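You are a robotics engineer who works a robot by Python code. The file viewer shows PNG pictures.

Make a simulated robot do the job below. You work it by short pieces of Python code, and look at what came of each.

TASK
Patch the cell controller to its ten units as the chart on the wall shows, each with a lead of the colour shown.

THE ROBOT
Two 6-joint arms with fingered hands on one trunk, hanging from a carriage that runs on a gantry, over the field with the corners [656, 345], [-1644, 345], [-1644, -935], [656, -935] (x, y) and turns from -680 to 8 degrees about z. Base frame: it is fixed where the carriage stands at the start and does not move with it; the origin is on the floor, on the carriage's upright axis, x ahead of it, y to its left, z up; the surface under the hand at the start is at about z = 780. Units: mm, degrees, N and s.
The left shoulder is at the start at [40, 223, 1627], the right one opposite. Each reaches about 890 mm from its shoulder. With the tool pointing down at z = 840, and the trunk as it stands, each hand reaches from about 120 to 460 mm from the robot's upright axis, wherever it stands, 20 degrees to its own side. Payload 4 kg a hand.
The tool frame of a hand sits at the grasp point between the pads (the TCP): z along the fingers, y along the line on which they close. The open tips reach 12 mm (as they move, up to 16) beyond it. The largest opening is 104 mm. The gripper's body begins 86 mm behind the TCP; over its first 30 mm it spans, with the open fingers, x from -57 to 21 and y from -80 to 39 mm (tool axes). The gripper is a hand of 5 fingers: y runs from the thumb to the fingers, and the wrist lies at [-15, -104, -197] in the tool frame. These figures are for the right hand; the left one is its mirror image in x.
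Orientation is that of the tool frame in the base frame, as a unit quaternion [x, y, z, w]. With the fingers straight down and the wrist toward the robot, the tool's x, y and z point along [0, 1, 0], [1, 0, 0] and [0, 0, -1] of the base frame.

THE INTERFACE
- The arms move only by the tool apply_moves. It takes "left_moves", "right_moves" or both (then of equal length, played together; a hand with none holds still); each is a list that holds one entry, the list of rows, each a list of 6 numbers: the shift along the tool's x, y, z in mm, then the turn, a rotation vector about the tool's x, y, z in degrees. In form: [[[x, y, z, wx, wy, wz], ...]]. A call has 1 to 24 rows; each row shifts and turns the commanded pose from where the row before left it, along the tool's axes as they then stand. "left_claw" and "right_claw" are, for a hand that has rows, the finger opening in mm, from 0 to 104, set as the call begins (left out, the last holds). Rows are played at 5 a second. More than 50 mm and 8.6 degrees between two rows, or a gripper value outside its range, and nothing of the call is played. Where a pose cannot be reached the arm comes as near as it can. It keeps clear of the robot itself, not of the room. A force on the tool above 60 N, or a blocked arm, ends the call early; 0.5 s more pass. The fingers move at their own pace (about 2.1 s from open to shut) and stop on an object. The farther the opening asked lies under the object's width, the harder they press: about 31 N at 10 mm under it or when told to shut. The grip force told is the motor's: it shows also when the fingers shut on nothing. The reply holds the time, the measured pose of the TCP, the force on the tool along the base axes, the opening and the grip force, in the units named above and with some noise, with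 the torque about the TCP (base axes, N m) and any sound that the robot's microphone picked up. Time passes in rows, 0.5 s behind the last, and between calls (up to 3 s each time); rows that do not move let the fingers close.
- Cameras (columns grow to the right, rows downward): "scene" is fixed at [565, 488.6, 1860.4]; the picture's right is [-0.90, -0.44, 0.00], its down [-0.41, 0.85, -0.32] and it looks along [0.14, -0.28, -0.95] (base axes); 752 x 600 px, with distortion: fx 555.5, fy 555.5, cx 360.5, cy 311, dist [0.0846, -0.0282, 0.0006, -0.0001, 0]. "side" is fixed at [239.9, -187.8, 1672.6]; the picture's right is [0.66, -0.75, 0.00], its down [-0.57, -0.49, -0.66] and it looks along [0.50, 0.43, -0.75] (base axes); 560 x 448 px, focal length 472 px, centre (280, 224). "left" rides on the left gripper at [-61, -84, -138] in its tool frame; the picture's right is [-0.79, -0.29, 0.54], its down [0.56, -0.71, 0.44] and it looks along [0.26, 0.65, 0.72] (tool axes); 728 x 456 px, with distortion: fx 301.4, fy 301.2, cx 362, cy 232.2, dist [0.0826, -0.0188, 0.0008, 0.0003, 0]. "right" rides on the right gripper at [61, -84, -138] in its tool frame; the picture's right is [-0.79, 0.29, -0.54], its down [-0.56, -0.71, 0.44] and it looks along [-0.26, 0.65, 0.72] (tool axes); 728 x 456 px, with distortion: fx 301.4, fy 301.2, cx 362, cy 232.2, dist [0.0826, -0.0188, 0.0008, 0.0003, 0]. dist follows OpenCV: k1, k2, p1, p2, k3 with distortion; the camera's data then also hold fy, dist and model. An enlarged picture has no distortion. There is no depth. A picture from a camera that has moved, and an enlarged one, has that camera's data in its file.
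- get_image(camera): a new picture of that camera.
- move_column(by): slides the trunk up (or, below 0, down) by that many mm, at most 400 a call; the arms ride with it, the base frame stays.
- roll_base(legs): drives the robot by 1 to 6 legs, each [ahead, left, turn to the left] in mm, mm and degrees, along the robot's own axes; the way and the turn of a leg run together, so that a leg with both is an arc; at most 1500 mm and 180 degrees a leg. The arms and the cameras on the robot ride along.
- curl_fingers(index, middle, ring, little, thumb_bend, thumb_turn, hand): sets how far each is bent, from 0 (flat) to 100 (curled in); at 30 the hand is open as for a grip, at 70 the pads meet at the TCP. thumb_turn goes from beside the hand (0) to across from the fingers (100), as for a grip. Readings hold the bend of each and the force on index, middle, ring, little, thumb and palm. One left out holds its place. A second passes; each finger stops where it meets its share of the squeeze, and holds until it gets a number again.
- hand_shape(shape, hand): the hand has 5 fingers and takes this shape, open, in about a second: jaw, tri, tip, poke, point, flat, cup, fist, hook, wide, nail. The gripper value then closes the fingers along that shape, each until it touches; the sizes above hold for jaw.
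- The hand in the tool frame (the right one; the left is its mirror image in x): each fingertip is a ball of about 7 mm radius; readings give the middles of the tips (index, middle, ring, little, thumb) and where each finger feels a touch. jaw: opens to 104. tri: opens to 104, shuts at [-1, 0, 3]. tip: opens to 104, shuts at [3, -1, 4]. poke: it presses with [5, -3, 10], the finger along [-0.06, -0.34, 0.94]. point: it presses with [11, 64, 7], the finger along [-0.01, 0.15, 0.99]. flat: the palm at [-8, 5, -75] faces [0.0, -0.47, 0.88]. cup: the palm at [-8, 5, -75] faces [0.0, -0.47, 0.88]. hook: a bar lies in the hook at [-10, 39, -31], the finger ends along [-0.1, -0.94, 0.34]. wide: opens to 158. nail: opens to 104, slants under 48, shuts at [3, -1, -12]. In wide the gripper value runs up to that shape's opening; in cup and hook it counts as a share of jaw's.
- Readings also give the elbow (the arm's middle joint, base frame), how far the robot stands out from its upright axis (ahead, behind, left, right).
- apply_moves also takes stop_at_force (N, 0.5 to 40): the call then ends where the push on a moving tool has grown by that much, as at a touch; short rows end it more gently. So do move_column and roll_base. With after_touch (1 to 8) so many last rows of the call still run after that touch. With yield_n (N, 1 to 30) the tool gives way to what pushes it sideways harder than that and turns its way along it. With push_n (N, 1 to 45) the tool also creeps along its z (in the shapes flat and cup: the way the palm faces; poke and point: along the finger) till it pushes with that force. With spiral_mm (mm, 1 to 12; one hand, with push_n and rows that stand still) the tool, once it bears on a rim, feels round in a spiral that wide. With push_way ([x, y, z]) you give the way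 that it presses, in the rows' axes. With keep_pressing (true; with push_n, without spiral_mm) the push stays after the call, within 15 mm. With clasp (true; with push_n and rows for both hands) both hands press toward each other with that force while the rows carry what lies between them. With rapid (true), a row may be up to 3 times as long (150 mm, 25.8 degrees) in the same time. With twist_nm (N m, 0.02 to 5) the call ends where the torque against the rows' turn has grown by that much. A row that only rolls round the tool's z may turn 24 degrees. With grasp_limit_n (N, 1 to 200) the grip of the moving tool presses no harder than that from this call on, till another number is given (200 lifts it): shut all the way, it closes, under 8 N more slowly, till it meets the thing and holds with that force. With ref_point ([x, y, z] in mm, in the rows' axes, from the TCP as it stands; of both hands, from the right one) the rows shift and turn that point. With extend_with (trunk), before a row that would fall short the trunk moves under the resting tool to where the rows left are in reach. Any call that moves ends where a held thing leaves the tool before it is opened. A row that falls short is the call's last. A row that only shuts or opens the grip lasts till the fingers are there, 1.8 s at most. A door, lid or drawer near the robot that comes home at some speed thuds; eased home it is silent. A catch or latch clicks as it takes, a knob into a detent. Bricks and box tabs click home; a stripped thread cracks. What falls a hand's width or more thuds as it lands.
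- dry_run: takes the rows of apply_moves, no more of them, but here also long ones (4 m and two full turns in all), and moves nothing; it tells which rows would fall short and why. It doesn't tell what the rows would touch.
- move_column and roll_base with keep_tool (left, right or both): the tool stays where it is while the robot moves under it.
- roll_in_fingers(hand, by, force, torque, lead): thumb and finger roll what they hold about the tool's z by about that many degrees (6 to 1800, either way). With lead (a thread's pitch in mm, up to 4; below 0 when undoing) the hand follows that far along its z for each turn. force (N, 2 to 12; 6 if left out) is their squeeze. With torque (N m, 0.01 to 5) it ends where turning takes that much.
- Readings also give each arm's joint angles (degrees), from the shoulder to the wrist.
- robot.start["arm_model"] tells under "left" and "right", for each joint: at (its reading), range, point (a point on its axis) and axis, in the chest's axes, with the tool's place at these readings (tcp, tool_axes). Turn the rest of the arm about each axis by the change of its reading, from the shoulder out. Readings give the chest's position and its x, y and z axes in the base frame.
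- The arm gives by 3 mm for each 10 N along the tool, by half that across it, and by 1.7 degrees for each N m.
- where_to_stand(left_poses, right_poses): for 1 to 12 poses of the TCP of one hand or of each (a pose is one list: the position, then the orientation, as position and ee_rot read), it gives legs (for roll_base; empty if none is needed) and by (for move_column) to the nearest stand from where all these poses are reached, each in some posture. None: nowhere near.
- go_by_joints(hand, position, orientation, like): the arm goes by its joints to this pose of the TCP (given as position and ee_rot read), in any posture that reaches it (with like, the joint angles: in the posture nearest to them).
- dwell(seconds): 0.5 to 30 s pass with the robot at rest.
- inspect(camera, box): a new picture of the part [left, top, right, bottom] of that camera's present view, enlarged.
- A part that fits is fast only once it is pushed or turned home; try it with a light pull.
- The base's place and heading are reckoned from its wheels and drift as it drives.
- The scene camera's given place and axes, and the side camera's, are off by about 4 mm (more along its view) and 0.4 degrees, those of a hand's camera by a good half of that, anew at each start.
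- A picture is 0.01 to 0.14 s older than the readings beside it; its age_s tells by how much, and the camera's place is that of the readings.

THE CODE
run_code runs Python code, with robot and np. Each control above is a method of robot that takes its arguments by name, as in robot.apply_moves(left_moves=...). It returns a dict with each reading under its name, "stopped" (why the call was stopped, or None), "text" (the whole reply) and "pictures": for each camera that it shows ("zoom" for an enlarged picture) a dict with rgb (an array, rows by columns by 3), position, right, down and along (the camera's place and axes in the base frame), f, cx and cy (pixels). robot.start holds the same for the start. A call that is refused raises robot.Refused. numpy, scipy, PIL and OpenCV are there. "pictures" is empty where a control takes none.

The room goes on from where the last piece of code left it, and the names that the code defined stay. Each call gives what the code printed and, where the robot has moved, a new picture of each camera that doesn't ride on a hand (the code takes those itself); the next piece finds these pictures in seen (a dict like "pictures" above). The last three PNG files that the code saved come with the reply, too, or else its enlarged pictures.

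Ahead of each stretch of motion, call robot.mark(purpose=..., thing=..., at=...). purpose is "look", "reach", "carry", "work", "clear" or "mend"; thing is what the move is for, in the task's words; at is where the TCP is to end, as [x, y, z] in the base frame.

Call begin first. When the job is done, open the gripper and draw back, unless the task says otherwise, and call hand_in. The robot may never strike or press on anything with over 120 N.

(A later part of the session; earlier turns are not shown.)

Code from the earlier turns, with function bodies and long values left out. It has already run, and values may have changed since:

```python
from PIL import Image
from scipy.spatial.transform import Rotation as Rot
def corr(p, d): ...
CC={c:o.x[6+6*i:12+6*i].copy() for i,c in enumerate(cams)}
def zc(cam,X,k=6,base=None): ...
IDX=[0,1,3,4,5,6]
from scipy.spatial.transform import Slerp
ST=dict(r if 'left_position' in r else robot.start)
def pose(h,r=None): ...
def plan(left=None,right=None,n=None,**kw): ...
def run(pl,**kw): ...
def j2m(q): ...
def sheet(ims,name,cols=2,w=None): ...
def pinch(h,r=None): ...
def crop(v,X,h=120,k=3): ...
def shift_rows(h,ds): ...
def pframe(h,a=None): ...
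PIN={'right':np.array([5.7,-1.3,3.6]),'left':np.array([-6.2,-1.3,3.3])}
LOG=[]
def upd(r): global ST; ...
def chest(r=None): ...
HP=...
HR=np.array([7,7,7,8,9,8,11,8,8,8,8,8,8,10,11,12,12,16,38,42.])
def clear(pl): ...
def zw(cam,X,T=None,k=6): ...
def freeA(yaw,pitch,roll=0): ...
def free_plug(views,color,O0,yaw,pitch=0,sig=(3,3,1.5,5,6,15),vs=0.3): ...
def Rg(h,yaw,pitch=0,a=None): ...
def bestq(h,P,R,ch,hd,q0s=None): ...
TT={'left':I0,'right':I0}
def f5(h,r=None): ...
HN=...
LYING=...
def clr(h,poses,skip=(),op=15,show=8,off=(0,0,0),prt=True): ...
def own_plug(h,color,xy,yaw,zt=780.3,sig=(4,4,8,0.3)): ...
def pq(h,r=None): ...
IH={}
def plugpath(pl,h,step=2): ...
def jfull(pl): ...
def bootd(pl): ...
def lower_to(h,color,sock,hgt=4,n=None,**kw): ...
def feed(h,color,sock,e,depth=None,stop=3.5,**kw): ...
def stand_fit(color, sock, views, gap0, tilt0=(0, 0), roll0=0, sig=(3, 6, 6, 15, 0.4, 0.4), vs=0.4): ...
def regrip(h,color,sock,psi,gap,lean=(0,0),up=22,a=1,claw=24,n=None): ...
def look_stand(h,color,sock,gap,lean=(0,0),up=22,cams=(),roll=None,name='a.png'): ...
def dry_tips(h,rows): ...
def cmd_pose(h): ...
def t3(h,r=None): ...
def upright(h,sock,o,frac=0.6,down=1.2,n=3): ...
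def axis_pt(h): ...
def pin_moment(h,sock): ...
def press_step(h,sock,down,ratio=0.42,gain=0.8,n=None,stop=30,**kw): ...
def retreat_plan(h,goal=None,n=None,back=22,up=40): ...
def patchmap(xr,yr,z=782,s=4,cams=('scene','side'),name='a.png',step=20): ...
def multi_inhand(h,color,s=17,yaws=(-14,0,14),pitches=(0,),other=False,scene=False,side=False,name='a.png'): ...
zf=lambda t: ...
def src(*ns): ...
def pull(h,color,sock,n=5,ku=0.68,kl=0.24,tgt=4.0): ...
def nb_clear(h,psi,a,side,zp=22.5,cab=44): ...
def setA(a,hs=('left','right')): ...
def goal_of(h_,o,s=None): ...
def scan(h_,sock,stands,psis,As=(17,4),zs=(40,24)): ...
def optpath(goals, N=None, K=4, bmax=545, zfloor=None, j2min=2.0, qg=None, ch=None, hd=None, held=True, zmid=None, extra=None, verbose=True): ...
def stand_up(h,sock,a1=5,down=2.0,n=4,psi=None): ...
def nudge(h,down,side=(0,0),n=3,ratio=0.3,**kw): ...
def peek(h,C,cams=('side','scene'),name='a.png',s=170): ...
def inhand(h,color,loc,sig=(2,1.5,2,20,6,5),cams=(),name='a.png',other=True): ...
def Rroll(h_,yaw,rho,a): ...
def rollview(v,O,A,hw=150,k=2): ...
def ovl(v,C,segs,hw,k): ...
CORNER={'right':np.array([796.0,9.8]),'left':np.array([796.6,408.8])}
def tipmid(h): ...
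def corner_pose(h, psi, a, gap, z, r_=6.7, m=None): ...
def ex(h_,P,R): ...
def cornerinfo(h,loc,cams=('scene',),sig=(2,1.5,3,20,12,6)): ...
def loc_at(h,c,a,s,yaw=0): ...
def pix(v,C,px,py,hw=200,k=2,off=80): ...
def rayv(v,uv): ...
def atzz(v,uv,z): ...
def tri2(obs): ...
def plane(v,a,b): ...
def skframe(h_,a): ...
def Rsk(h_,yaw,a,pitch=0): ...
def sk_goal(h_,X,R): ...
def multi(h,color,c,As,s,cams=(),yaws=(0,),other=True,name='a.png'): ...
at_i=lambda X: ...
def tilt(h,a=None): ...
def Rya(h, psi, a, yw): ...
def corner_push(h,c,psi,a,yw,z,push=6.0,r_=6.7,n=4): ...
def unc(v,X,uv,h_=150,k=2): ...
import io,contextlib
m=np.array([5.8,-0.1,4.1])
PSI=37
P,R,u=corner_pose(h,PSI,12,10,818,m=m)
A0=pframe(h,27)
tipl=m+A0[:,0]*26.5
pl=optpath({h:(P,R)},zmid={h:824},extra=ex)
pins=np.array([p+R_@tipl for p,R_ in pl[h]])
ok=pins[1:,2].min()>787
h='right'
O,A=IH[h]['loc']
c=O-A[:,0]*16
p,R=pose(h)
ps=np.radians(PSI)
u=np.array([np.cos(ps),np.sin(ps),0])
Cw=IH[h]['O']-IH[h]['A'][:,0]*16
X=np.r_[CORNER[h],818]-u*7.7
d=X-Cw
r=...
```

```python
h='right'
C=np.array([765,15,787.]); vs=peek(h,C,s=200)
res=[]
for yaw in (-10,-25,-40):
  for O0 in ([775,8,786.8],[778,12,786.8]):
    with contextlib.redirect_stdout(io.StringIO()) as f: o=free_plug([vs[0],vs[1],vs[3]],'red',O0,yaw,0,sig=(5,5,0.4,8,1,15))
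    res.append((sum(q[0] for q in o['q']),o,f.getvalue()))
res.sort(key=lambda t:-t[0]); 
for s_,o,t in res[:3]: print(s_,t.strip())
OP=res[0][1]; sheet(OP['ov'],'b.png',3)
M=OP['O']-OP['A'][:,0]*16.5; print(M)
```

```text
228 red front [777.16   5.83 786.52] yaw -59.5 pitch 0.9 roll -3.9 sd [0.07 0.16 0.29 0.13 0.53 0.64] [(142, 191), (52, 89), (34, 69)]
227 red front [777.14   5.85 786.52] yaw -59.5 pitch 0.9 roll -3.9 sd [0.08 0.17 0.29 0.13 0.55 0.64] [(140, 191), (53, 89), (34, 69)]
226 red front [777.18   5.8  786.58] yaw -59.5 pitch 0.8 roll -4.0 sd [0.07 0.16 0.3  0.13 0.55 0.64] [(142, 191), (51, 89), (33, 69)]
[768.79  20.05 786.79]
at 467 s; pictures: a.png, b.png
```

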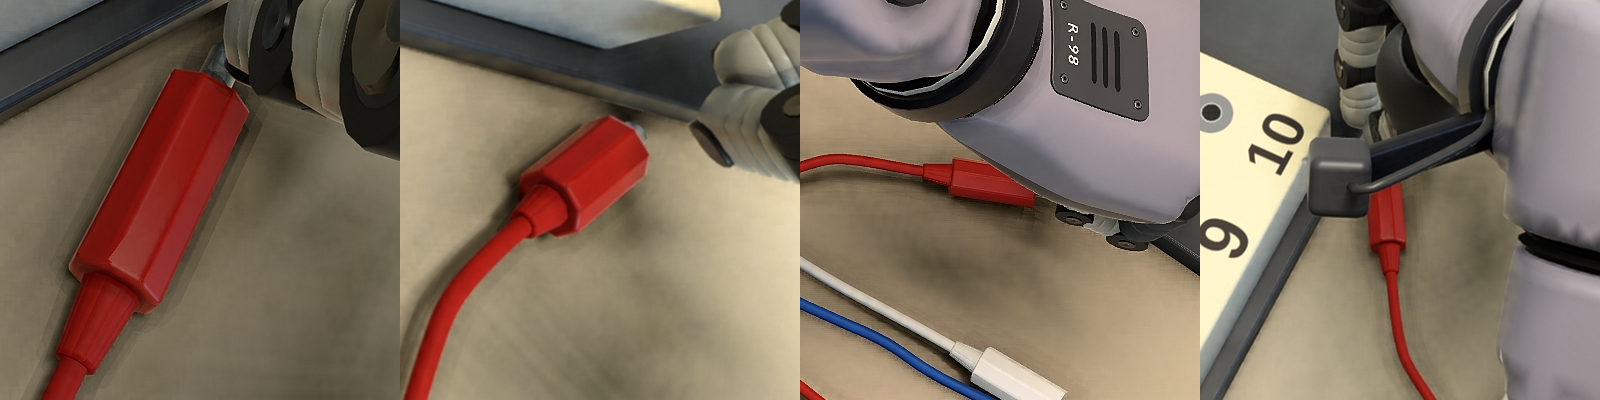

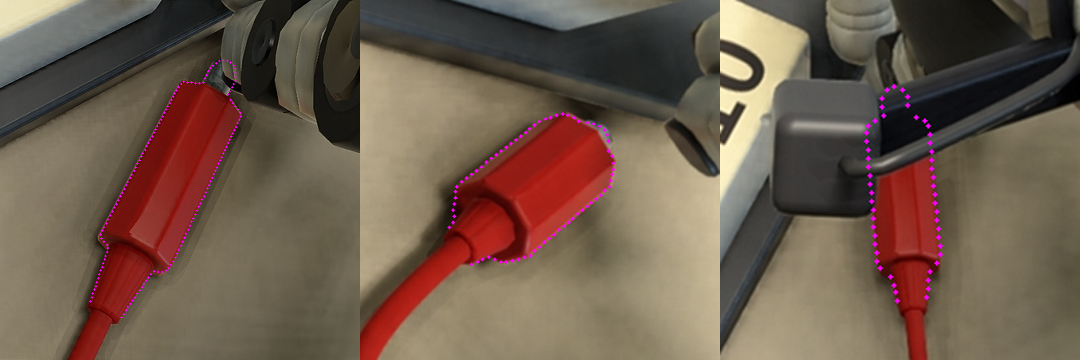

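```python
for i in range(190,236):
    e=LOG[i]; h='right'; p=np.array(e[h+'_position']); R=Rot.from_quat(e[h+'_ee_rot']).as_matrix(); P=p+R@PIN[h]; ff=e[h+'_finger forces']; T=e.get(h+'_touch') or [None]*5; t=e[h+'_fingertips']
    s=''
    if 194<=i<=202 or i>=231: s=str([t[0],t[1],t[4]])+' '+str([T[0],T[1],T[4]])
    print(i,'t%.0f'%e['time_s'],P.round(0),'x',R[:,0].round(2),'z',R[:,2].round(2),e[h+'_shape'][:3],'w',e[h+'_gripper_width'],ff[0],ff[1],ff[4],'F',e[h+'_force'],s,(e['stopped'] or '')[25:60])
Image.new('RGB',(8,8)).save('a.png')
```

```text
190 t350 [833.  67. 846.] x [0.03 0.99 0.11] z [ 0.04  0.1  -0.99] fin w 8.2 4.5 0.0 4.8 F [0.7, 0.3, 2.1]  
191 t351 [830.  67. 844.] x [0.03 0.99 0.11] z [ 0.04  0.1  -0.99] fin w 7.8 4.4 0.1 4.0 F [0.8, 0.4, 2.4]  
192 t352 [831.  65. 842.] x [0.03 0.99 0.11] z [ 0.04  0.1  -0.99] fin w 1.1 0.0 0.0 0.0 F [0.4, 0.3, -0.2]  
193 t356 [759.  42. 814.] x [-0.88  0.4  -0.26] z [ 0.25 -0.08 -0.96] tri w 24.9 0.0 0.0 0.0 F [0.5, 1.1, 0.1]  
194 t358 [758.  38. 788.] x [-0.88  0.4  -0.27] z [ 0.26 -0.08 -0.96] tri w 25.0 1.9 0.0 0.1 F [1.5, -0.2, 1.4] [[7.2, 19.0, 4.2], [-9.5, 19.4, 4.8], [0.0, -19.8, 3.2]] [[10.9, 20.0, 12.3], None, None] 
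195 t360 [758.  38. 789.] x [-0.88  0.4  -0.27] z [ 0.26 -0.08 -0.96] tri w 10.5 4.9 4.0 8.5 F [-0.6, 0.1, 2.1] [[5.3, 11.5, 5.1], [-10.3, 10.2, 4.0], [-0.2, -12.8, 1.6]] [[8.0, 8.1, 6.2], [-8.7, 4.8, 6.4], [-0.4, -7.0, 4.0]] 
196 t361 [756.  39. 810.] x [-0.88  0.4  -0.27] z [ 0.26 -0.08 -0.96] tri w 10.3 4.1 3.7 7.9 F [-0.6, 0.5, -1.5] [[5.9, 11.1, 4.3], [-9.5, 9.9, 3.4], [-0.2, -12.8, 1.6]] [[8.0, 6.9, 4.6], [-9.4, 4.5, 5.4], [0.2, -7.0, 4.1]] 
197 t362 [741.  43. 789.] x [-0.89  0.45 -0.02] z [ 0.04  0.02 -1.  ] tri w 10.4 3.8 4.5 8.3 F [-0.9, -0.7, 0.8] [[5.9, 11.1, 4.3], [-9.5, 9.9, 3.4], [-0.2, -12.8, 1.6]] [[7.4, 7.2, 5.7], [-9.9, 5.0, 4.4], [-0.2, -6.8, 4.9]] 
198 t364 [747.  41. 790.] x [-0.89  0.45 -0.02] z [ 0.04  0.02 -1.  ] tri w 23.3 0.0 0.1 0.1 F [-0.5, 0.2, 0.4] [[7.5, 17.6, 4.1], [-9.8, 17.8, 3.3], [0.0, -19.3, 3.0]] [None, None, None] 
199 t366 [746.  40. 789.] x [-0.89  0.45 -0.02] z [ 0.04  0.02 -1.  ] tri w 22.9 0.0 0.0 1.5 F [-0.2, -0.3, 2.0] [[7.5, 17.6, 4.1], [-9.8, 17.8, 3.3], [0.0, -19.3, 3.0]] [None, None, [3.3, -22.2, 11.6]] and): the force on the tool changed
200 t367 [746.  39. 790.] x [-0.89  0.45 -0.02] z [ 0.04  0.02 -1.  ] tri w 7.9 4.4 3.7 8.9 F [0.1, 0.0, 3.0] [[6.8, 12.2, 3.8], [-10.3, 11.5, 4.5], [0.3, -11.4, 2.8]] [[7.3, 7.5, 5.8], [-10.1, 6.8, 6.5], [0.0, -6.2, 4.9]] 
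201 t368 [746.  38. 811.] x [-0.89  0.45 -0.03] z [ 0.04  0.02 -1.  ] tri w 7.8 3.8 3.6 7.8 F [-0.4, 1.0, 0.1] [[6.8, 12.2, 3.8], [-10.3, 11.5, 4.5], [0.3, -11.4, 2.8]] [[6.9, 7.1, 5.8], [-10.3, 5.6, 6.5], [0.4, -5.6, 4.5]] 
202 t370 [742.  38. 793.] x [-0.89  0.45  0.  ] z [-0.14 -0.27 -0.95] tri w 7.8 3.9 3.6 7.8 F [-0.3, 0.7, -1.1] [[6.8, 12.2, 3.8], [-10.3, 11.5, 4.5], [0.3, -11.4, 2.8]] [[7.0, 7.7, 6.2], [-9.5, 6.0, 5.9], [0.2, -5.5, 4.9]] 
203 t371 [742.  38. 794.] x [-0.89  0.45  0.  ] z [-0.14 -0.27 -0.95] fin w 20.6 0.0 0.1 0.1 F [0.4, 0.4, 0.5]  
204 t373 [744.  33. 792.] x [-0.35  0.25 -0.9 ] z [ 0.75 -0.5  -0.43] fin w 20.6 0.0 0.1 0.1 F [0.1, 0.4, -1.4]  
205 t374 [745.  35. 789.] x [-0.35  0.25 -0.9 ] z [ 0.75 -0.49 -0.43] fin w 20.6 0.5 0.0 0.2 F [0.0, 0.2, 0.2]  
206 t375 [745.  35. 789.] x [-0.35  0.25 -0.9 ] z [ 0.75 -0.49 -0.43] fin w 10.3 2.4 0.1 1.7 F [0.5, -1.0, 0.3]  
207 t376 [745.  35. 789.] x [-0.35  0.25 -0.9 ] z [ 0.75 -0.49 -0.43] fin w 10.0 2.9 0.0 2.3 F [-0.3, -0.3, 1.0]  
208 t377 [747.  32. 809.] x [-0.36  0.26 -0.9 ] z [ 0.75 -0.49 -0.44] fin w 10.5 1.6 0.1 1.4 F [0.2, -0.1, -0.8]  
209 t382 [782.  -2. 822.] x [0.67 0.72 0.18] z [ 0.15  0.11 -0.98] fin w 10.4 1.6 0.0 1.5 F [0.8, 1.0, -1.2]  
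210 t383 [793.   7. 816.] x [0.67 0.72 0.18] z [ 0.15  0.1  -0.98] fin w 9.3 1.0 0.2 0.9 F [-0.7, 0.2, -0.2]  
211 t387 [795.   7. 816.] x [0.67 0.72 0.17] z [ 0.15  0.1  -0.98] tri w 0.1 0.1 0.0 0.0 F [-1.6, -4.3, -0.1]  
212 t389 [775. -25. 800.] x [0.67 0.72 0.18] z [ 0.15  0.1  -0.98] tri w 0.1 0.0 0.0 0.0 F [-0.1, -0.1, 0.6]  
213 t391 [770. -18. 826.] x [0.67 0.72 0.18] z [ 0.15  0.11 -0.98] tri w 22.5 0.1 0.1 0.0 F [0.2, 0.2, -0.4]  
214 t394 [768. -51. 802.] x [ 0.18  0.58 -0.79] z [ 0.19 -0.81 -0.55] tri w 19.3 0.0 0.1 0.0 F [-0.2, -0.6, -0.2]  
215 t395 [763. -54. 791.] x [ 0.14  0.58 -0.81] z [ 0.17 -0.82 -0.55] tri w 19.4 0.0 0.0 0.0 F [0.4, -0.1, -0.3]  and): the force on the tool changed
216 t396 [759. -54. 788.] x [ 0.14  0.58 -0.8 ] z [ 0.17 -0.82 -0.55] tri w 19.4 0.0 0.1 0.0 F [-0.2, 0.5, -0.2]  
217 t398 [760. -53. 787.] x [ 0.14  0.58 -0.81] z [ 0.17 -0.82 -0.55] tri w 8.7 4.7 0.0 5.2 F [0.1, 0.3, -0.3]  
218 t399 [758. -49. 807.] x [ 0.14  0.58 -0.8 ] z [ 0.17 -0.81 -0.56] tri w 9.1 2.0 0.0 2.0 F [1.0, -0.1, -1.0]  
219 t401 [785.  -1. 820.] x [0.69 0.71 0.17] z [ 0.14  0.1  -0.99] tri w 8.1 2.1 0.0 2.3 F [-0.6, -0.3, -0.7]  
220 t403 [786.  -1. 820.] x [0.69 0.71 0.17] z [ 0.14  0.1  -0.99] fin w 20.3 0.0 0.1 0.0 F [0.0, -0.7, -0.4]  
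221 t407 [761.  15. 809.] x [-0.24  0.37 -0.9 ] z [ 0.51 -0.74 -0.44] fin w 20.5 0.1 0.0 0.0 F [-1.7, 0.1, -0.6]  
222 t409 [746.  -3. 792.] x [-0.23  0.37 -0.9 ] z [ 0.51 -0.74 -0.44] fin w 20.6 0.0 0.0 0.1 F [-0.7, 0.2, 0.0]  
223 t411 [756. -25. 790.] x [-0.15  0.41 -0.9 ] z [ 0.35 -0.83 -0.44] fin w 20.6 0.0 3.6 0.1 F [-3.2, -0.2, 2.2]  and): the force on the tool changed
224 t412 [756. -27. 791.] x [-0.15  0.41 -0.9 ] z [ 0.35 -0.83 -0.44] fin w 20.7 0.1 0.0 0.0 F [0.5, -0.8, 0.8]  
225 t413 [756. -28. 791.] x [-0.15  0.41 -0.9 ] z [ 0.35 -0.83 -0.44] fin w 7.6 7.7 0.0 8.2 F [0.1, -0.6, 1.9]  
226 t414 [753. -29. 803.] x [-0.15  0.41 -0.9 ] z [ 0.35 -0.83 -0.44] fin w 0.0 0.0 0.0 0.0 F [-0.3, 0.2, -1.3]  and): the held thing left the tool;
227 t415 [754. -29. 803.] x [-0.15  0.41 -0.9 ] z [ 0.35 -0.83 -0.44] fin w 16.7 0.0 0.0 0.0 F [0.9, -0.2, 0.0]  
228 t417 [754. -25. 787.] x [-0.2   0.39 -0.9 ] z [ 0.44 -0.79 -0.44] fin w 17.1 0.2 0.1 0.0 F [-0.4, 0.4, 0.0]  
229 t418 [756. -26. 789.] x [-0.17  0.4  -0.9 ] z [ 0.38 -0.82 -0.44] fin w 17.7 0.0 0.0 0.1 F [0.0, 0.6, 0.1]  
230 t419 [755. -26. 789.] x [-0.17  0.4  -0.9 ] z [ 0.38 -0.82 -0.44] fin w 8.5 5.7 0.0 5.6 F [-0.3, -0.1, 0.8]  
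231 t420 [753. -25. 808.] x [-0.17  0.41 -0.9 ] z [ 0.38 -0.81 -0.44] fin w 8.1 5.7 0.0 5.7 F [-0.1, 0.9, -0.9] [[7.0, 14.3, 5.3], [-9.7, 8.5, 3.9], [5.9, -7.3, 1.8]] [[7.3, 10.4, 5.5], None, [6.1, -3.9, 3.9]] 
232 t423 [780.   0. 821.] x [0.64 0.75 0.17] z [ 0.13  0.11 -0.98] fin w 8.0 5.7 0.1 5.7 F [-0.9, 0.1, -0.7] [[7.0, 14.3, 5.3], [-9.7, 8.5, 3.9], [5.9, -7.3, 1.8]] [[6.5, 9.5, 5.2], None, [6.4, -3.7, 4.0]] 
233 t425 [790.   8. 814.] x [0.58 0.8  0.16] z [ 0.27  0.   -0.96] fin w 7.9 5.9 0.0 6.9 F [-4.3, -4.7, 1.0] [[7.5, 14.3, 6.1], [-9.7, 8.5, 3.9], [4.5, -7.7, 1.4]] [[6.5, 9.9, 5.1], None, [5.5, -2.3, 2.0]] 
234 t427 [795.   8. 814.] x [0.58 0.8  0.16] z [ 0.27 -0.01 -0.96] fin w 7.6 2.5 6.8 0.7 F [0.0, -6.4, -0.4] [[6.4, 9.9, 4.4], [-10.4, 6.7, 3.4], [6.5, -12.4, 4.5]] [[4.2, 6.4, 2.8], [-6.2, 4.1, 6.6], [3.6, -5.6, 4.8]] and): the held thing left the tool;
235 t432 [794.   9. 815.] x [0.58 0.8  0.16] z [ 0.27 -0.01 -0.96] tri w 1.0 7.9 13.5 15.9 F [1.4, -6.6, 0.0] [[5.4, 8.0, 4.5], [-9.4, 9.0, 5.9], [3.9, -5.8, 2.0]] [[7.6, 3.9, 2.9], [-7.0, 5.9, 4.8], [1.1, -2.8, 3.1]]
at 467 s; pictures: a.png
```

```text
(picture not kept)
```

```python
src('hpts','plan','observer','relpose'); print(HN,HR)
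ch,hd=chest()
for nm,P,R in [('drag',[490,625,860],Rg('left',115,0,40)),('lay',[548,555,790],Rg('left',108,0,40)),('lpick',[548,555,789],Rg('left',108,0,90))]:
    q=bestq('left',np.array(P,float),R,ch,hd); print(nm,np.round(q[0][IDX]),'j2 %.1f err %.1f'%(j2m(q[0]),q[1]))
q=bestq('right',np.array([742,79,789.]),Rg('right',-65,0,90),ch,hd); print('rpick',np.round(q[0][IDX]),'j2 %.1f err %.1f'%(j2m(q[0]),q[1]))
print(LYING)
v=seen['scene']; print('table corner',atzz(corr(v,CC['scene']),(350,598),780), atzz(corr(v,CC['scene']),(105,478),780))
Image.new('RGB',(8,8)).save('a.png')
```

```text
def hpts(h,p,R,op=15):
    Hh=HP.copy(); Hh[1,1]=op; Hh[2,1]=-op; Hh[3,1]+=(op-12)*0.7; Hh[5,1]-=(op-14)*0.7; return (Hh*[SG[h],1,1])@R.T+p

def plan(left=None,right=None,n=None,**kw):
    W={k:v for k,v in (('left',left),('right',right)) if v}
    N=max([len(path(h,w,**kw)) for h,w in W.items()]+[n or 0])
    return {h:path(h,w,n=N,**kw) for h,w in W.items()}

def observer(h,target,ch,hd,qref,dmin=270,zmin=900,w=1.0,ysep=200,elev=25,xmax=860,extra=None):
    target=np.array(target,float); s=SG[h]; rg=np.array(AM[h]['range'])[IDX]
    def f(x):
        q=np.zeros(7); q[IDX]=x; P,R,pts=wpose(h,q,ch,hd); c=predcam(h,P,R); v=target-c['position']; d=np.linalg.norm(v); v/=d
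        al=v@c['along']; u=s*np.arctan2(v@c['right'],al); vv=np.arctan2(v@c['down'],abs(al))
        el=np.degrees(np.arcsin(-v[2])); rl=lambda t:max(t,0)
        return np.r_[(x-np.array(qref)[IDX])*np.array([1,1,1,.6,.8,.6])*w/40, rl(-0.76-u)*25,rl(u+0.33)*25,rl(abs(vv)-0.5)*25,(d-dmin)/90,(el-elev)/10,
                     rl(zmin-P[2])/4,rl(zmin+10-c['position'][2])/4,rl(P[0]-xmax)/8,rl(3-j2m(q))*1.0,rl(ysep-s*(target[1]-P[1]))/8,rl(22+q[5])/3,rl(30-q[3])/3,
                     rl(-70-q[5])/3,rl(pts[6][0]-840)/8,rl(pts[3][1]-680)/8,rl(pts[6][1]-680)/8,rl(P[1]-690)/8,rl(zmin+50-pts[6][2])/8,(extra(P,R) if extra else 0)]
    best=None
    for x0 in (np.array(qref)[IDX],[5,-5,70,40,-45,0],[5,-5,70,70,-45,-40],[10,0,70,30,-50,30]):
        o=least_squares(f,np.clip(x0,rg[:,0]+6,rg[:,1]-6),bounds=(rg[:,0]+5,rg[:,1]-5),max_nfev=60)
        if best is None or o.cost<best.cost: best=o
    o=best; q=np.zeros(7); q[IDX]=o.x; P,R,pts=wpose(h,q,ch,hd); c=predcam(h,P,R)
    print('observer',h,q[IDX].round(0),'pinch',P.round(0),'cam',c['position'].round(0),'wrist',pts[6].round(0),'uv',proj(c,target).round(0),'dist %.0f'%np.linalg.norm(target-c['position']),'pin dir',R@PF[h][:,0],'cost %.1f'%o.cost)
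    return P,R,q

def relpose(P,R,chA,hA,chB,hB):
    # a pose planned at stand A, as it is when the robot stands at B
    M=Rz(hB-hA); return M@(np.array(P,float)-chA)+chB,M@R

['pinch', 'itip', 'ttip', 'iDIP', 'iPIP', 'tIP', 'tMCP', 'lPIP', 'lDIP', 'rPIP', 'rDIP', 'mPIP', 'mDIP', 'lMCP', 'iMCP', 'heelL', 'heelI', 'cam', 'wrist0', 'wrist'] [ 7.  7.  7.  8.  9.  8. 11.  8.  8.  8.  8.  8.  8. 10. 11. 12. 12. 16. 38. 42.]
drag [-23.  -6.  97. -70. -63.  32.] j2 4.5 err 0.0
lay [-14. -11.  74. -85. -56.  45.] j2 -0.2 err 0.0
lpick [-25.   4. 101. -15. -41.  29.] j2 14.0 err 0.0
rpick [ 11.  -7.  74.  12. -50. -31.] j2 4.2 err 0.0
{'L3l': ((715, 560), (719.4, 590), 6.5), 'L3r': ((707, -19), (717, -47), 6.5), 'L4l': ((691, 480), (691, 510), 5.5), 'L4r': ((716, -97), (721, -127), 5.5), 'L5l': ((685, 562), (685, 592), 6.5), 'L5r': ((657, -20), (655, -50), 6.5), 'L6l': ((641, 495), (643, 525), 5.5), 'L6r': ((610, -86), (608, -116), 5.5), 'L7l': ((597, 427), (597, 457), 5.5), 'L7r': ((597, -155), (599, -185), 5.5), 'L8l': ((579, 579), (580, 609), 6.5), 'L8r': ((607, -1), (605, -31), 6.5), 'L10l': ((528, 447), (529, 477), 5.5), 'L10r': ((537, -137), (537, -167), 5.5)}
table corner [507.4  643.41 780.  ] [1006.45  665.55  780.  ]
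at 467 s; pictures: a.png
```

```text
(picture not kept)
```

```python
RL=Rg('left',113,0,45); PL=np.array([503,598,850.])
RR=Rg('right',-65,0,90); PR=np.array([742,70,835.])
pl=optpath({'left':(PL,RL),'right':(PR,RR)},held=False,zmid={'left':880,'right':845},extra=ex)
jfull(pl); clr('left',pl['left'],op=11,show=15); clr('right',pl['right'],op=19,show=15); clear(pl)
O,A=IH['left']['loc']; print(np.array([np.r_[p+R_@(O-A[:,0]*40),R_@A[:,0]*10] for p,R_ in pl['left'][::2]]).round(0).astype(int).tolist())
print(np.array([p+R_@PIN['right'] for p,R_ in pl['right'][::2]]).round(0).astype(int).tolist())
```

```text
left 16 rows; end q [-23.  -9.  97. -69. -59.  32.] j2 margin 1.6 err 0.0 min|q6| 58 max joint step 9 row max 35 mm 7.1 deg
  right 16 rows; end q [  9.  -7.  84.  11. -59. -29.] j2 margin 1.4 err 0.0 min|q6| 51 max joint step 10 row max 12 mm 5.4 deg
   left clear: >15
   right clear: ctrl/itip 13 @0
  left lowest 843 lowest over panel 9999 max x 777 y 301..625
  right lowest 817 lowest over panel 817 max x 818 y -72..111
  hands apart 198; pinch distance max 588
[[735, 324, 938, 1, -7, -8], [701, 378, 938, 0, -4, -9], [669, 425, 937, 0, -2, -10], [637, 470, 932, -1, 0, -10], [604, 512, 923, -1, 3, -10], [573, 546, 911, -1, 5, -9], [543, 568, 890, -2, 7, -7], [516, 580, 865, -2, 8, -5]]
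[[785, 6, 824], [782, 8, 845], [777, 13, 859], [771, 21, 864], [765, 32, 865], [758, 43, 862], [751, 54, 854], [744, 67, 839]]
at 467 s; pictures: none, as the robot has not moved
```

```python
robot.mark(purpose='mend',thing='red lead, draw its right plug clear of the controller',at=[float(v) for v in pl['left'][-1][0]])
r=run({h_:ps[:3] for h_,ps in pl.items()}) if False else None
r=run(pl,right_claw=25); pq('left'); f5('right'); print(r['right_shape'],r['right_fingertips'])
C=np.array([742,75,787.]); vs=[zw('right',C,TT['right'],3),zc('side',C,6),zc('scene',C,6)]; sheet([crop(v,C,220,1) for v in vs if v is not None],'a.png',3)
```

```text
left t 470.3 w 8.0 ff 7.6 7.6 F [-1.0, 0.3, 0.4] tips [[-6.1, 11.8, 3.7], [-6.5, -11.4, 4.7]]  I off(up-side,axial) [0.1 0.7] T off(up-side,axial) [-0.4 -0.5] pinch [502.7 598.3 849.9]  
  right t 470.3 w 24.7 ff [0.0, 0.0, 0.0, 0.0, 0.0, 0.0] F [-0.6, -0.3, 0.1] grip pt [746.2  63.1 837.7] []
tri [[6.7, 18.7, 4.3], [-9.8, 19.8, 4.0], [-26.2, -8.3, -55.6], [-42.0, -8.6, -62.9], [0.3, -19.8, 3.5]]
at 470 s; pictures: scene, side, a.png
```

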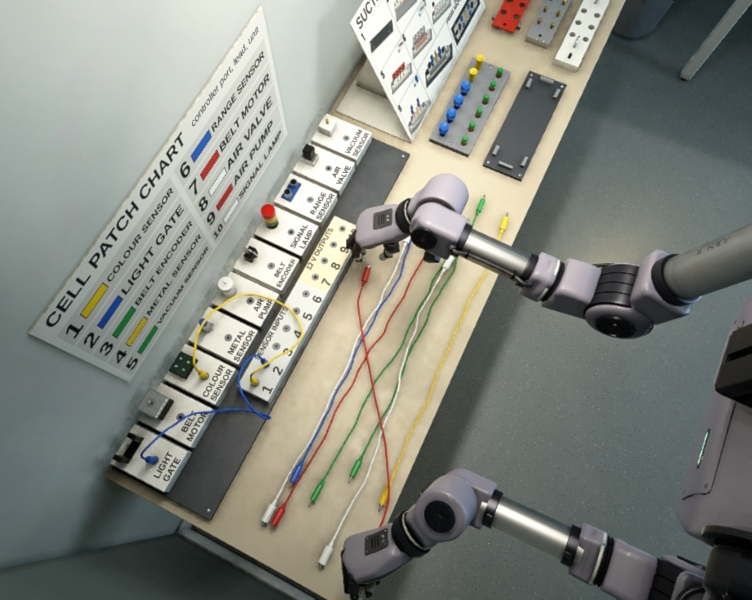

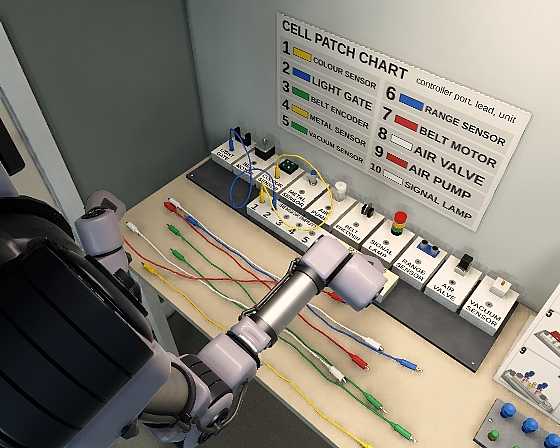

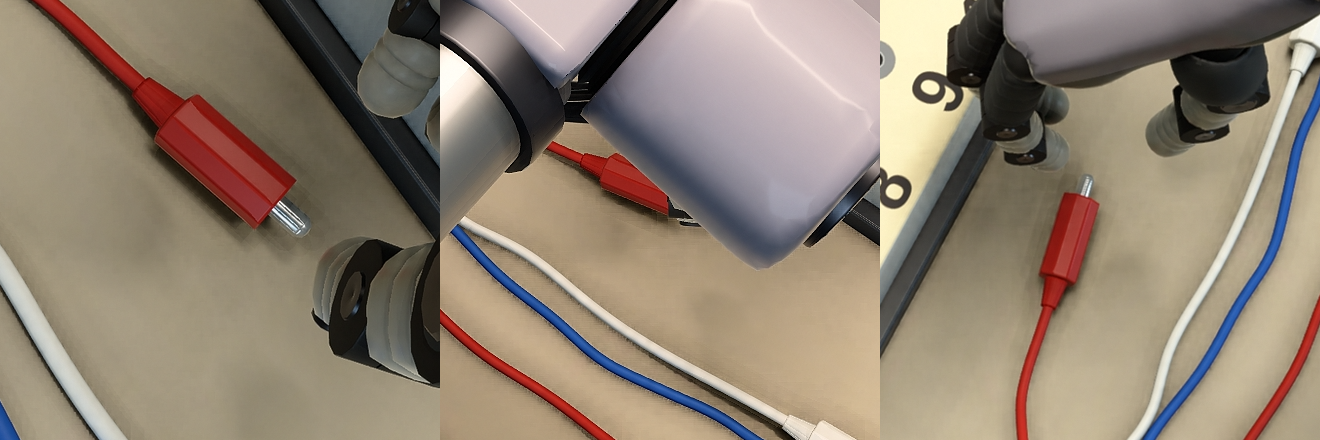

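```python
h='right'
res=[]
for yaw in (-70,-80):
  for O0 in ([755,62,786.8],[750,66,786.8]):
    with contextlib.redirect_stdout(io.StringIO()) as f: o=free_plug([vs[0],vs[2]],'red',O0,yaw,0,sig=(5,5,0.4,8,1,15))
    res.append((sum(q[0] for q in o['q']),o,f.getvalue()))
res.sort(key=lambda t:-t[0]); 
for s_,o,t in res[:2]: print(s_,t.strip())
OP=res[0][1]; sheet(OP['ov'],'a.png',3)
print(OP['O']-OP['A'][:,0]*17); print(HP)
```

```text
109 red front [755.06  71.02 787.26] yaw -75.0 pitch 1.0 roll 6.0 sd [0.22 0.13 0.34 0.42 0.7  7.3 ] [(95, 122), (14, 74)]
104 red front [755.11  70.93 787.17] yaw -75.0 pitch 1.1 roll 5.7 sd [0.22 0.15 0.35 0.42 0.7  6.66] [(89, 122), (15, 73)]
[750.65  87.43 787.56]
[[   6.   -1.    4.]
 [   6.   12.    4.]
 [   6.  -14.    3.]
 [   8.   24.  -12.]
 [   8.   38.  -28.]
 [   3.  -25.  -16.]
 [   2.  -37.  -47.]
 [ -48.   20.  -38.]
 [ -45.   -5.  -42.]
 [ -28.   24.  -28.]
 [ -27.   -3.  -32.]
 [ -10.   27.  -24.]
 [ -10.    0.  -26.]
 [ -50.   22.  -75.]
 [  12.   25.  -70.]
 [ -50.  -35. -115.]
 [  12.  -40. -115.]
 [  64.  -91. -146.]
 [ -15.  -90. -170.]
 [ -15. -104. -197.]]
at 470 s; pictures: a.png
```

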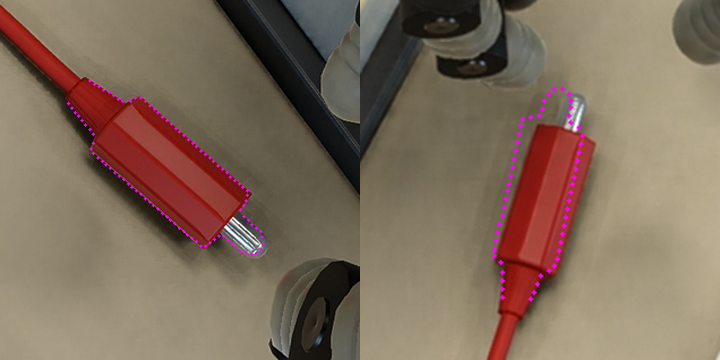

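```python
h='left'
w=[(np.array([487,622,838.]),Rg(h,114,0,48)),(np.array([515,613,820.]),Rg(h,113,0,50)),(np.array([537,598,803.]),Rg(h,112,0,53)),(np.array([538,597,795.]),Rg(h,112,0,58)),(np.array([538,597,789.6]),Rg(h,112,0,64))]
pl=plan(left=w,n=11); jfull(pl); clr(h,pl[h],op=12,show=12)
O,A=IH[h]['loc']; print(np.array([p+R_@(O+A[:,0]*9.5) for p,R_ in pl[h]]).round(0).astype(int).tolist())
print(np.array([p+R_@PIN[h] for p,R_ in pl[h]]).round(0).astype(int).tolist())
```

```text
left 11 rows; end q [-20.  -2.  92. -49. -49.  37.] j2 margin 3.2 err 0.0 min|q6| 49 max joint step 4 row max 18 mm 2.9 deg
   left clear: table/itip 2 @10, L8l/iDIP 8 @10
[[490, 633, 833], [482, 646, 826], [484, 646, 819], [499, 642, 810], [514, 636, 801], [527, 627, 792], [533, 622, 784], [534, 620, 778], [535, 619, 773], [535, 618, 769], [535, 618, 768]]
[[495, 607, 847], [488, 620, 841], [490, 621, 834], [504, 617, 826], [519, 611, 818], [532, 602, 809], [537, 598, 802], [538, 597, 797], [538, 597, 793], [538, 597, 791], [538, 597, 790]]
at 470 s; pictures: none, as the robot has not moved
```

```python
h='left'
robot.mark(purpose='mend',thing='red left plug, lay it down to take it with three fingers',at=[float(v) for v in pl[h][-1][0]])
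r=run(pl); pq(h); print(r['left_finger forces'])
Cl=pinch('left'); C=np.array([740,115,787.])
vl=[zw('left',Cl,TT['left'],3),zc('scene',Cl,6)]; vs=[zw('right',C,TT['right'],3),zc('side',C,6),zc('scene',C,6)]
sheet([crop(v,Cl,200,1) for v in vl if v is not None]+[crop(v,C,200,1) for v in vs if v is not None],'a.png',3)
```

```text
left t 473.0 w 4.1 ff 6.5 9.0 F [0.0, -0.2, 4.0] tips [[-6.1, 8.7, 2.3], [-5.1, -9.2, 3.4]]  I off(up-side,axial) [-0.3  1.7] T off(up-side,axial) [-3.   2.5] pinch [537.4 596.6 790.8]  
[6.5, 0.0, 0.0, 0.0, 9.0, 0.1]
at 473 s; pictures: scene, side, a.png
```

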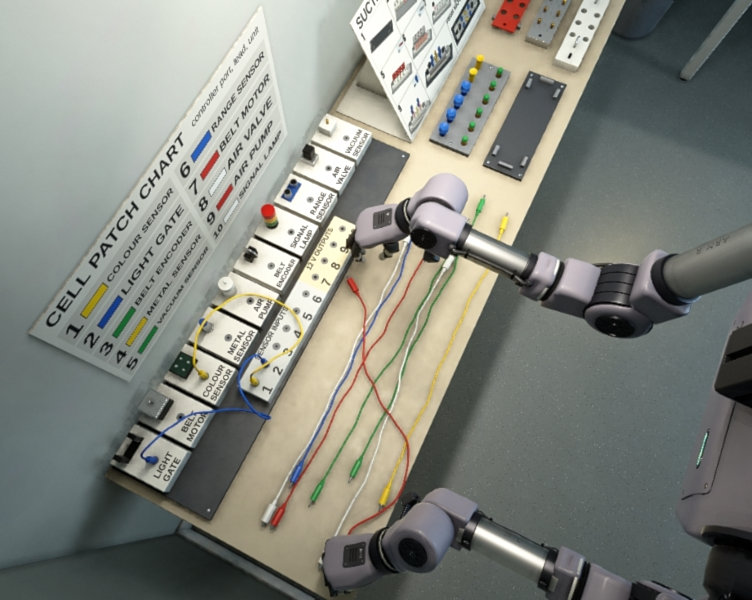

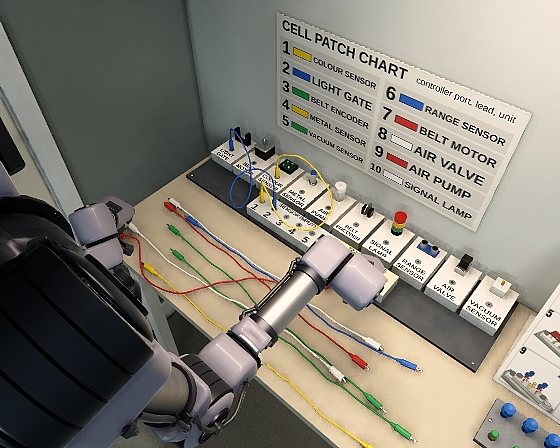

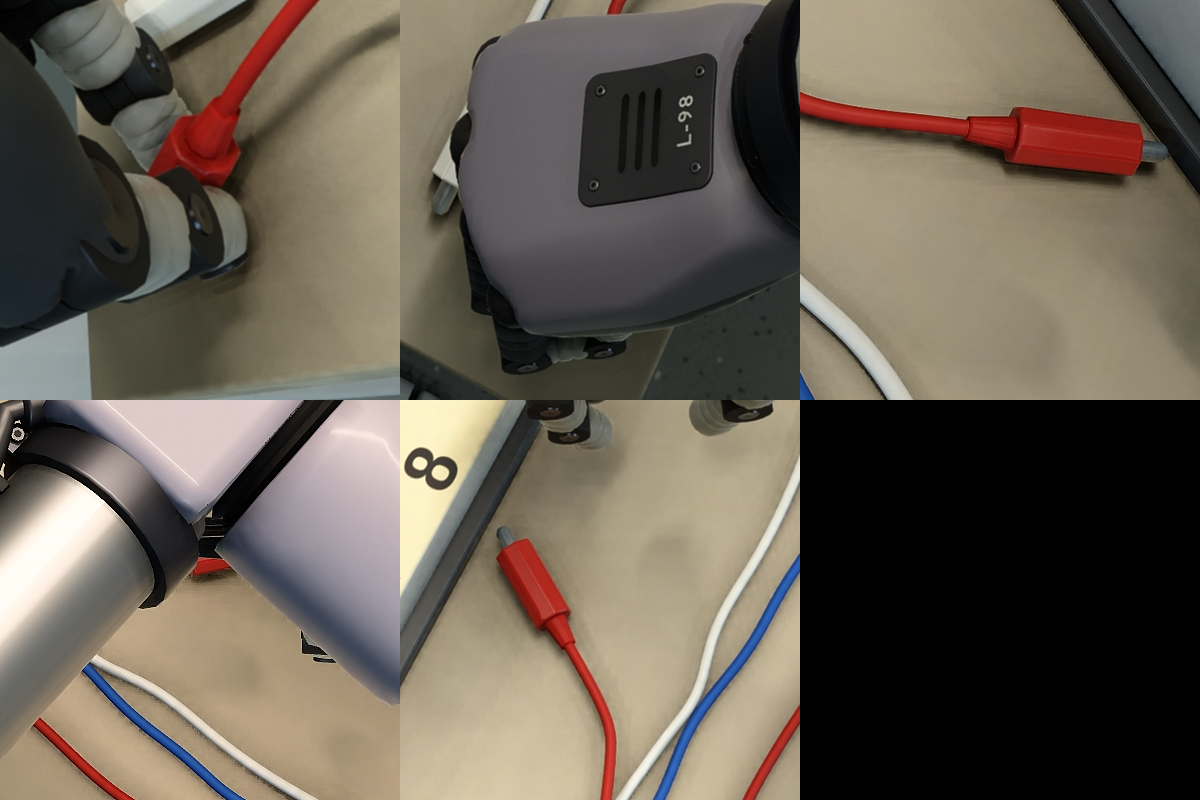

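```python
res=[]
for yaw in (-25,-35):
  for O0 in ([775,105,786.8],[772,110,786.8]):
    with contextlib.redirect_stdout(io.StringIO()) as f: o=free_plug([vs[0],vs[2]],'red',O0,yaw,0,sig=(5,5,0.4,8,1,15),vs=2.0)
    res.append((sum(q[0] for q in o['q']),o,f.getvalue()))
res.sort(key=lambda t:-t[0]); 
for s_,o,t in res[:1]: print(s_,t.strip(),o['x'][6:])
OP=res[0][1]; print(OP['O']-OP['A'][:,0]*17)
res=[]
for pit in (15,30,40):
  for s0 in (10,18):
    A=freeA(112,pit); O0=Cl+A[:,0]*s0
    with contextlib.redirect_stdout(io.StringIO()) as f: o=free_plug([vl[0]],'red',O0,112,pit,sig=(2,2,2,6,8,15))
    res.append((sum(q[0] for q in o['q']),o,f.getvalue()))
res.sort(key=lambda t:-t[0]); 
for s_,o,t in res[:3]: print(s_,t.strip(),'tip',(o['O']+o['A'][:,0]*9.5).round(1),'s',((o['O']-Cl)@o['A'][:,0]).round(1))
OL=res[0][1]
sheet(OP['ov']+OL['ov'],'a.png',3); t3('left')
```

```text
164 red front [777.23 110.12 786.73] yaw -35.1 pitch -0.3 roll -11.3 sd [0.31 0.13 0.38 0.29 0.55 1.17] [(94, 108), (70, 74)] [0.74 1.77]
[763.32 119.89 786.65]
32 red front [536.84 613.91 788.01] yaw 106.5 pitch 16.2 roll -0.9 sd [1.12 1.35 1.06 2.91 2.19 2.72] [(32, 91)] tip [534.2 622.7 785.4] s 16.9
26 red front [534.35 614.13 789.46] yaw 112.9 pitch 11.6 roll 2.6 sd [1.2  1.51 1.07 3.6  2.65 3.9 ] [(26, 99)] tip [530.7 622.7 787.6] s 17.2
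20 red front [534.87 608.12 791.45] yaw 105.9 pitch 18.1 roll -0.7 sd [0.77 1.54 1.01 1.51 0.88 5.25] [(20, 94)] tip [532.4 616.8 788.5] s 11.0
   tips [[-6.1, 8.7, 2.3], [10.1, -13.0, -44.7], [-5.1, -9.2, 3.4]] touch [[-5.9, 7.0, 4.0], None, [-7.2, -8.3, 6.7]] tq [-0.02, 0.09, -0.02]
at 473 s; pictures: a.png
```

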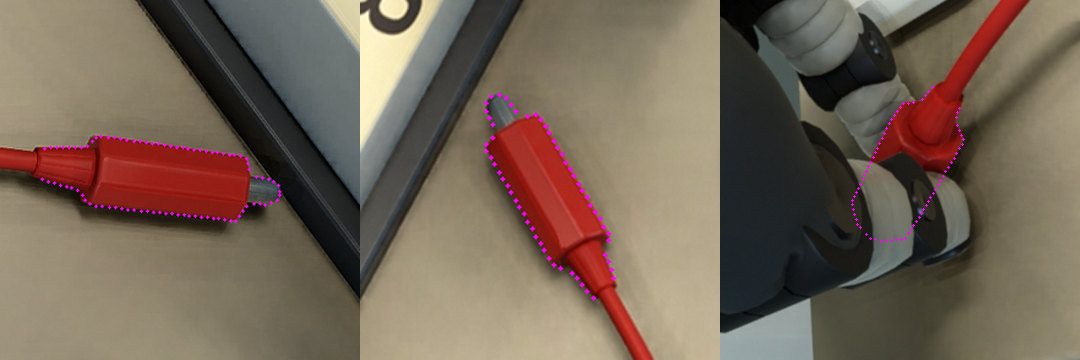

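```python
h='left'
P0=pinch(h); R1=Rg(h,108,0,88); Mw=np.array([538,596,800.]); P1=Mw-R1@(np.array([0,-0.5,3.5])-PIN[h])
sl=Slerp([0,1],Rot.from_matrix(np.array([pose(h)[1],R1])))
pl=plan(left=[(P0+[0,0,4],pose(h)[1]),((P0+P1)/2+[0,0,4],sl(0.5).as_matrix()),(P1,R1)],n=6); pl[h]=[pose(h)]+pl[h]; jfull(pl); clr(h,pl[h],op=21,show=10)
robot.mark(purpose='reach',thing='red left plug, with three fingers',at=[float(v) for v in pl[h][-1][0]])
r=run(pl,left_claw=27); f5(h); print(r['left_fingertips'])
best=None
for yw in (100,110,120):
    o=own_plug(h,'red',(534,612),yw,sig=(5,5,8,0.3))
    if best is None or o['q'][0][0]>best['q'][0][0]: best=o
OL=best; sheet(OL['ov']+[crop(OL['v'],Mw,200,1)],'a.png',2)
```

```text
left 7 rows; end q [-26.   9. 103. -13. -42.  31.] j2 margin 8.9 err 0.0 min|q6| 42 max joint step 7 row max 5 mm 5.0 deg
   left clear: table/ttip 4 @0, L8l/iDIP 6 @0
  left t 476.3 w 28.4 ff [0.0, 0.0, 0.0, 0.1, 0.0, 0.1] F [0.6, -0.7, -0.8] grip pt [537.  598.8 799.8] []
[[-7.0, 20.7, 3.9], [9.6, 22.0, 4.4], [26.0, -7.9, -55.0], [42.5, -9.9, -62.8], [0.0, -22.1, 3.4]]
left own view: front [535.37 616.79 786.77] mid [540.73 600.65] yaw 108.4 sd [0.17 0.19 0.19 0.28] [(93, 172)]
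left own view: front [535.35 616.79 786.78] mid [540.72 600.66] yaw 108.4 sd [0.17 0.19 0.19 0.28] [(96, 171)]
left own view: front [535.36 616.77 786.78] mid [540.74 600.64] yaw 108.4 sd [0.17 0.19 0.19 0.28] [(95, 171)]
at 476 s; pictures: scene, side, a.png
```

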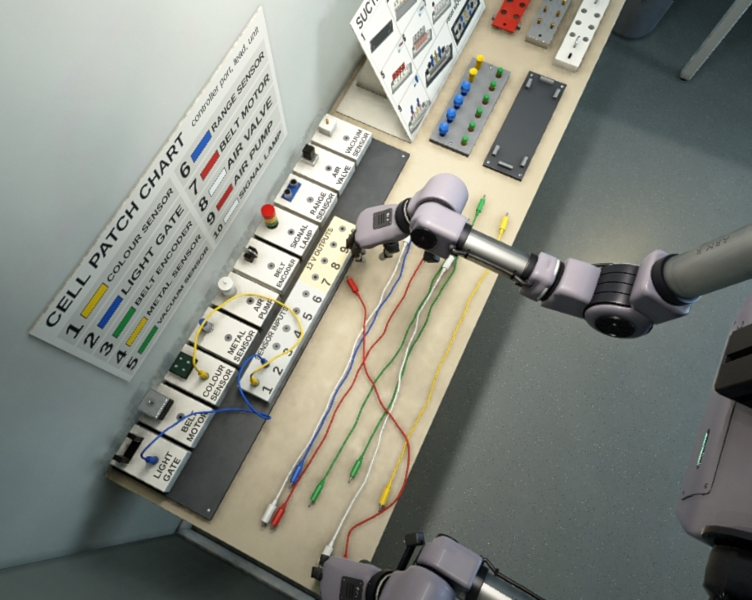

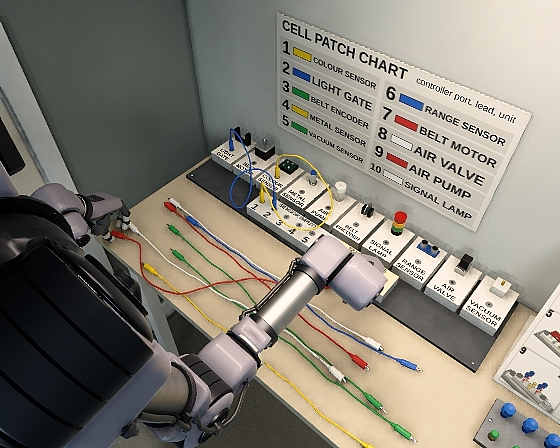

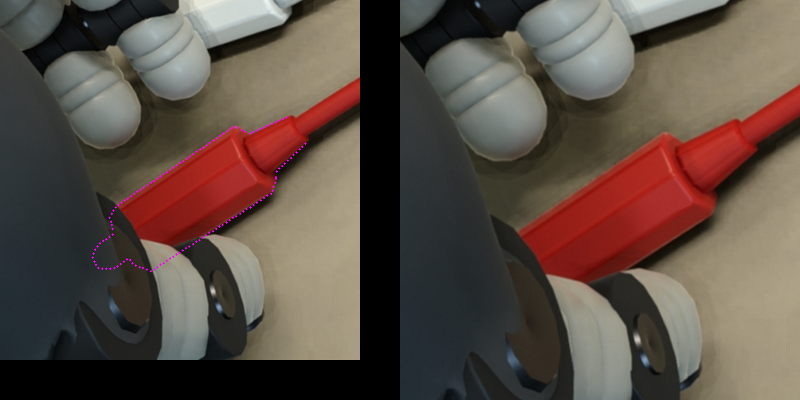

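```python
VG={'left':np.array([0.0,-0.3,3.6]),'right':np.array([0.2,-0.3,3.6])}
def vgoal(h,o,s=17.5,z=788.6,a=89):
    R=Rg(h,o['yaw'],0,a); M=np.r_[(o['O']-o['A'][:,0]*s)[:2],z]; return M-R@(VG[h]-PIN[h]),R
def vtips(h):
    p,R=pose(h); return [(p+R@np.array(ST[h+'_fingertips'][i])).round(1).tolist() for i in (0,1,4)]
h='left'
P,R=vgoal(h,OL,z=790.5)
pl=plan(left=[(P+[0,0,3],R),(P,R)],n=2); p_,R_=pl[h][-1]; pl[h]+=[(p_+[0,0,-1.2*k],R_) for k in (1,2,3)]
robot.mark(purpose='reach',thing='red left plug',at=[float(v) for v in p_+[0,0,-2]])
r=run(pl,stop_at_force=2.0); f5(h); t3(h); print(vtips(h))
r=upd(robot.apply_moves(left_moves=shift_rows(h,[[0,0,0.3],[0,0,0],[0,0,0],[0,0,0]]),left_claw=0,grasp_limit_n=9)); f5(h); t3(h); print(vtips(h))
Cl=pinch(h); v=zw(h,Cl,TT[h],4); sheet([crop(v,Cl,200,1)],'a.png',1)
```

```text
left t 477.6 w 28.4 ff [0.1, 0.1, 0.1, 0.0, 0.6, 0.0] F [-0.5, 0.0, 0.6] grip pt [540.1 601.4 790.2] ["stopped in row 4 (left hand): the force on the tool changed by as much as was asked; the commanded pose now lies on the row's line, as far along as the tool got"]
   tips [[-7.0, 20.7, 3.9], [9.6, 22.0, 4.4], [0.0, -22.1, 3.4]] touch [None, None, [-4.0, -25.0, 12.0]] tq [0.0, -0.02, 0.0]
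[[563.1, 599.3, 790.5], [559.2, 615.5, 790.3], [520.2, 592.6, 789.5]]
  left t 479.6 w 7.3 ff [3.9, 5.3, 0.0, 0.0, 9.7, 0.0] F [-0.3, -0.1, 0.8] grip pt [540.5 601.8 790.3] []
   tips [[-5.5, 11.3, 4.3], [9.6, 9.7, 3.5], [0.9, -11.8, 3.1]] touch [[-7.1, 7.1, 6.1], [10.5, 5.1, 6.4], [0.0, -7.3, 4.2]] tq [0.01, -0.01, 0.0]
[[554.1, 598.2, 789.8], [547.9, 612.0, 790.8], [530.1, 597.1, 790.3]]
at 480 s; pictures: scene, side, a.png
```

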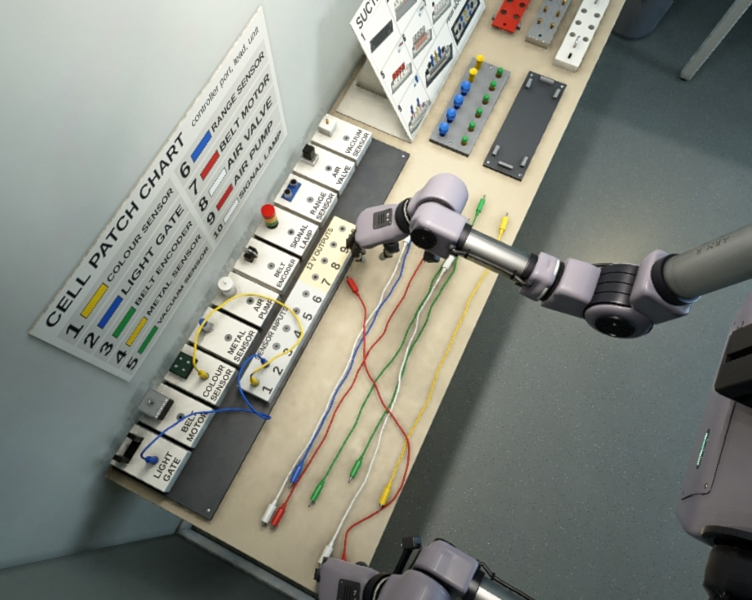

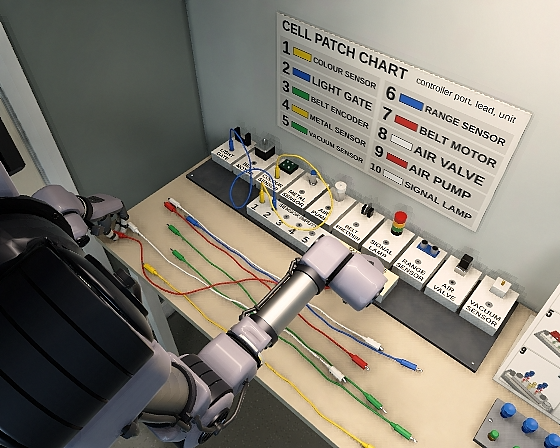

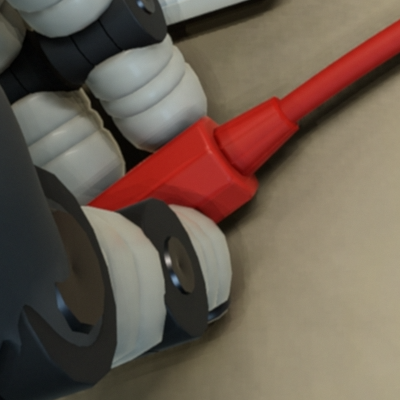

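```python
RL=Rg('left',122,0,89); PL=np.array([412,640,835.])
RR=Rg('right',-52,0,88); PR=np.array([738,150,830.])
P0=pinch('left')
pl=plan(left=[(P0+[-3,1,18],pose('left')[1]),(P0+[-40,14,42],Rg('left',113,0,89)),(PL,RL)],right=[((pinch('right')+PR)/2+[0,0,4],Rg('right',-58,0,89)),(PR,RR)],n=10)
jfull(pl); clr('left',pl['left'],op=11,show=10); clr('right',pl['right'],op=19,show=10); clear(pl)
robot.mark(purpose='mend',thing='red lead, draw its right plug clear of the controller',at=[float(v) for v in pl['left'][-1][0]])
r=run(pl); f5('left'); t3('left')
C=np.array([742,150,787.]); vs=[zw('right',C,TT['right'],3),zc('side',C,6),zc('scene',C,6)]; sheet([crop(v,C,220,1) for v in vs if v is not None],'a.png',3)
```

```text
left 10 rows; end q [-51.  22. 114. -27. -39.  70.] j2 margin 21.0 err 0.0 min|q6| 39 max joint step 6 row max 19 mm 2.0 deg
  right 10 rows; end q [ 11. -15.  80.   8. -60. -42.] j2 margin -3.9 err 0.0 min|q6| 59 max joint step 2 row max 9 mm 1.5 deg
   left clear: >10
   right clear: >10
  left lowest 792 lowest over panel 9999 max x 587 y 491..707
  right lowest 823 lowest over panel 9999 max x 797 y -34..185
  hands apart 416; pinch distance max 600
  left t 480.7 w 0.0 ff [0.1, 0.0, 0.1, 0.1, 0.0, 0.0] F [-0.5, 0.8, -0.3] grip pt [535.2 602.5 811. ] ['stopped in row 4 (left hand): the held thing left the tool; the commanded pose is now the measured one']
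   tips [[-6.5, 7.2, 4.2], [10.3, 3.8, 3.5], [0.5, -8.1, 2.3]] touch [None, None, None] tq [0.03, -0.01, 0.01]
at 481 s; pictures: scene, side, a.png
```

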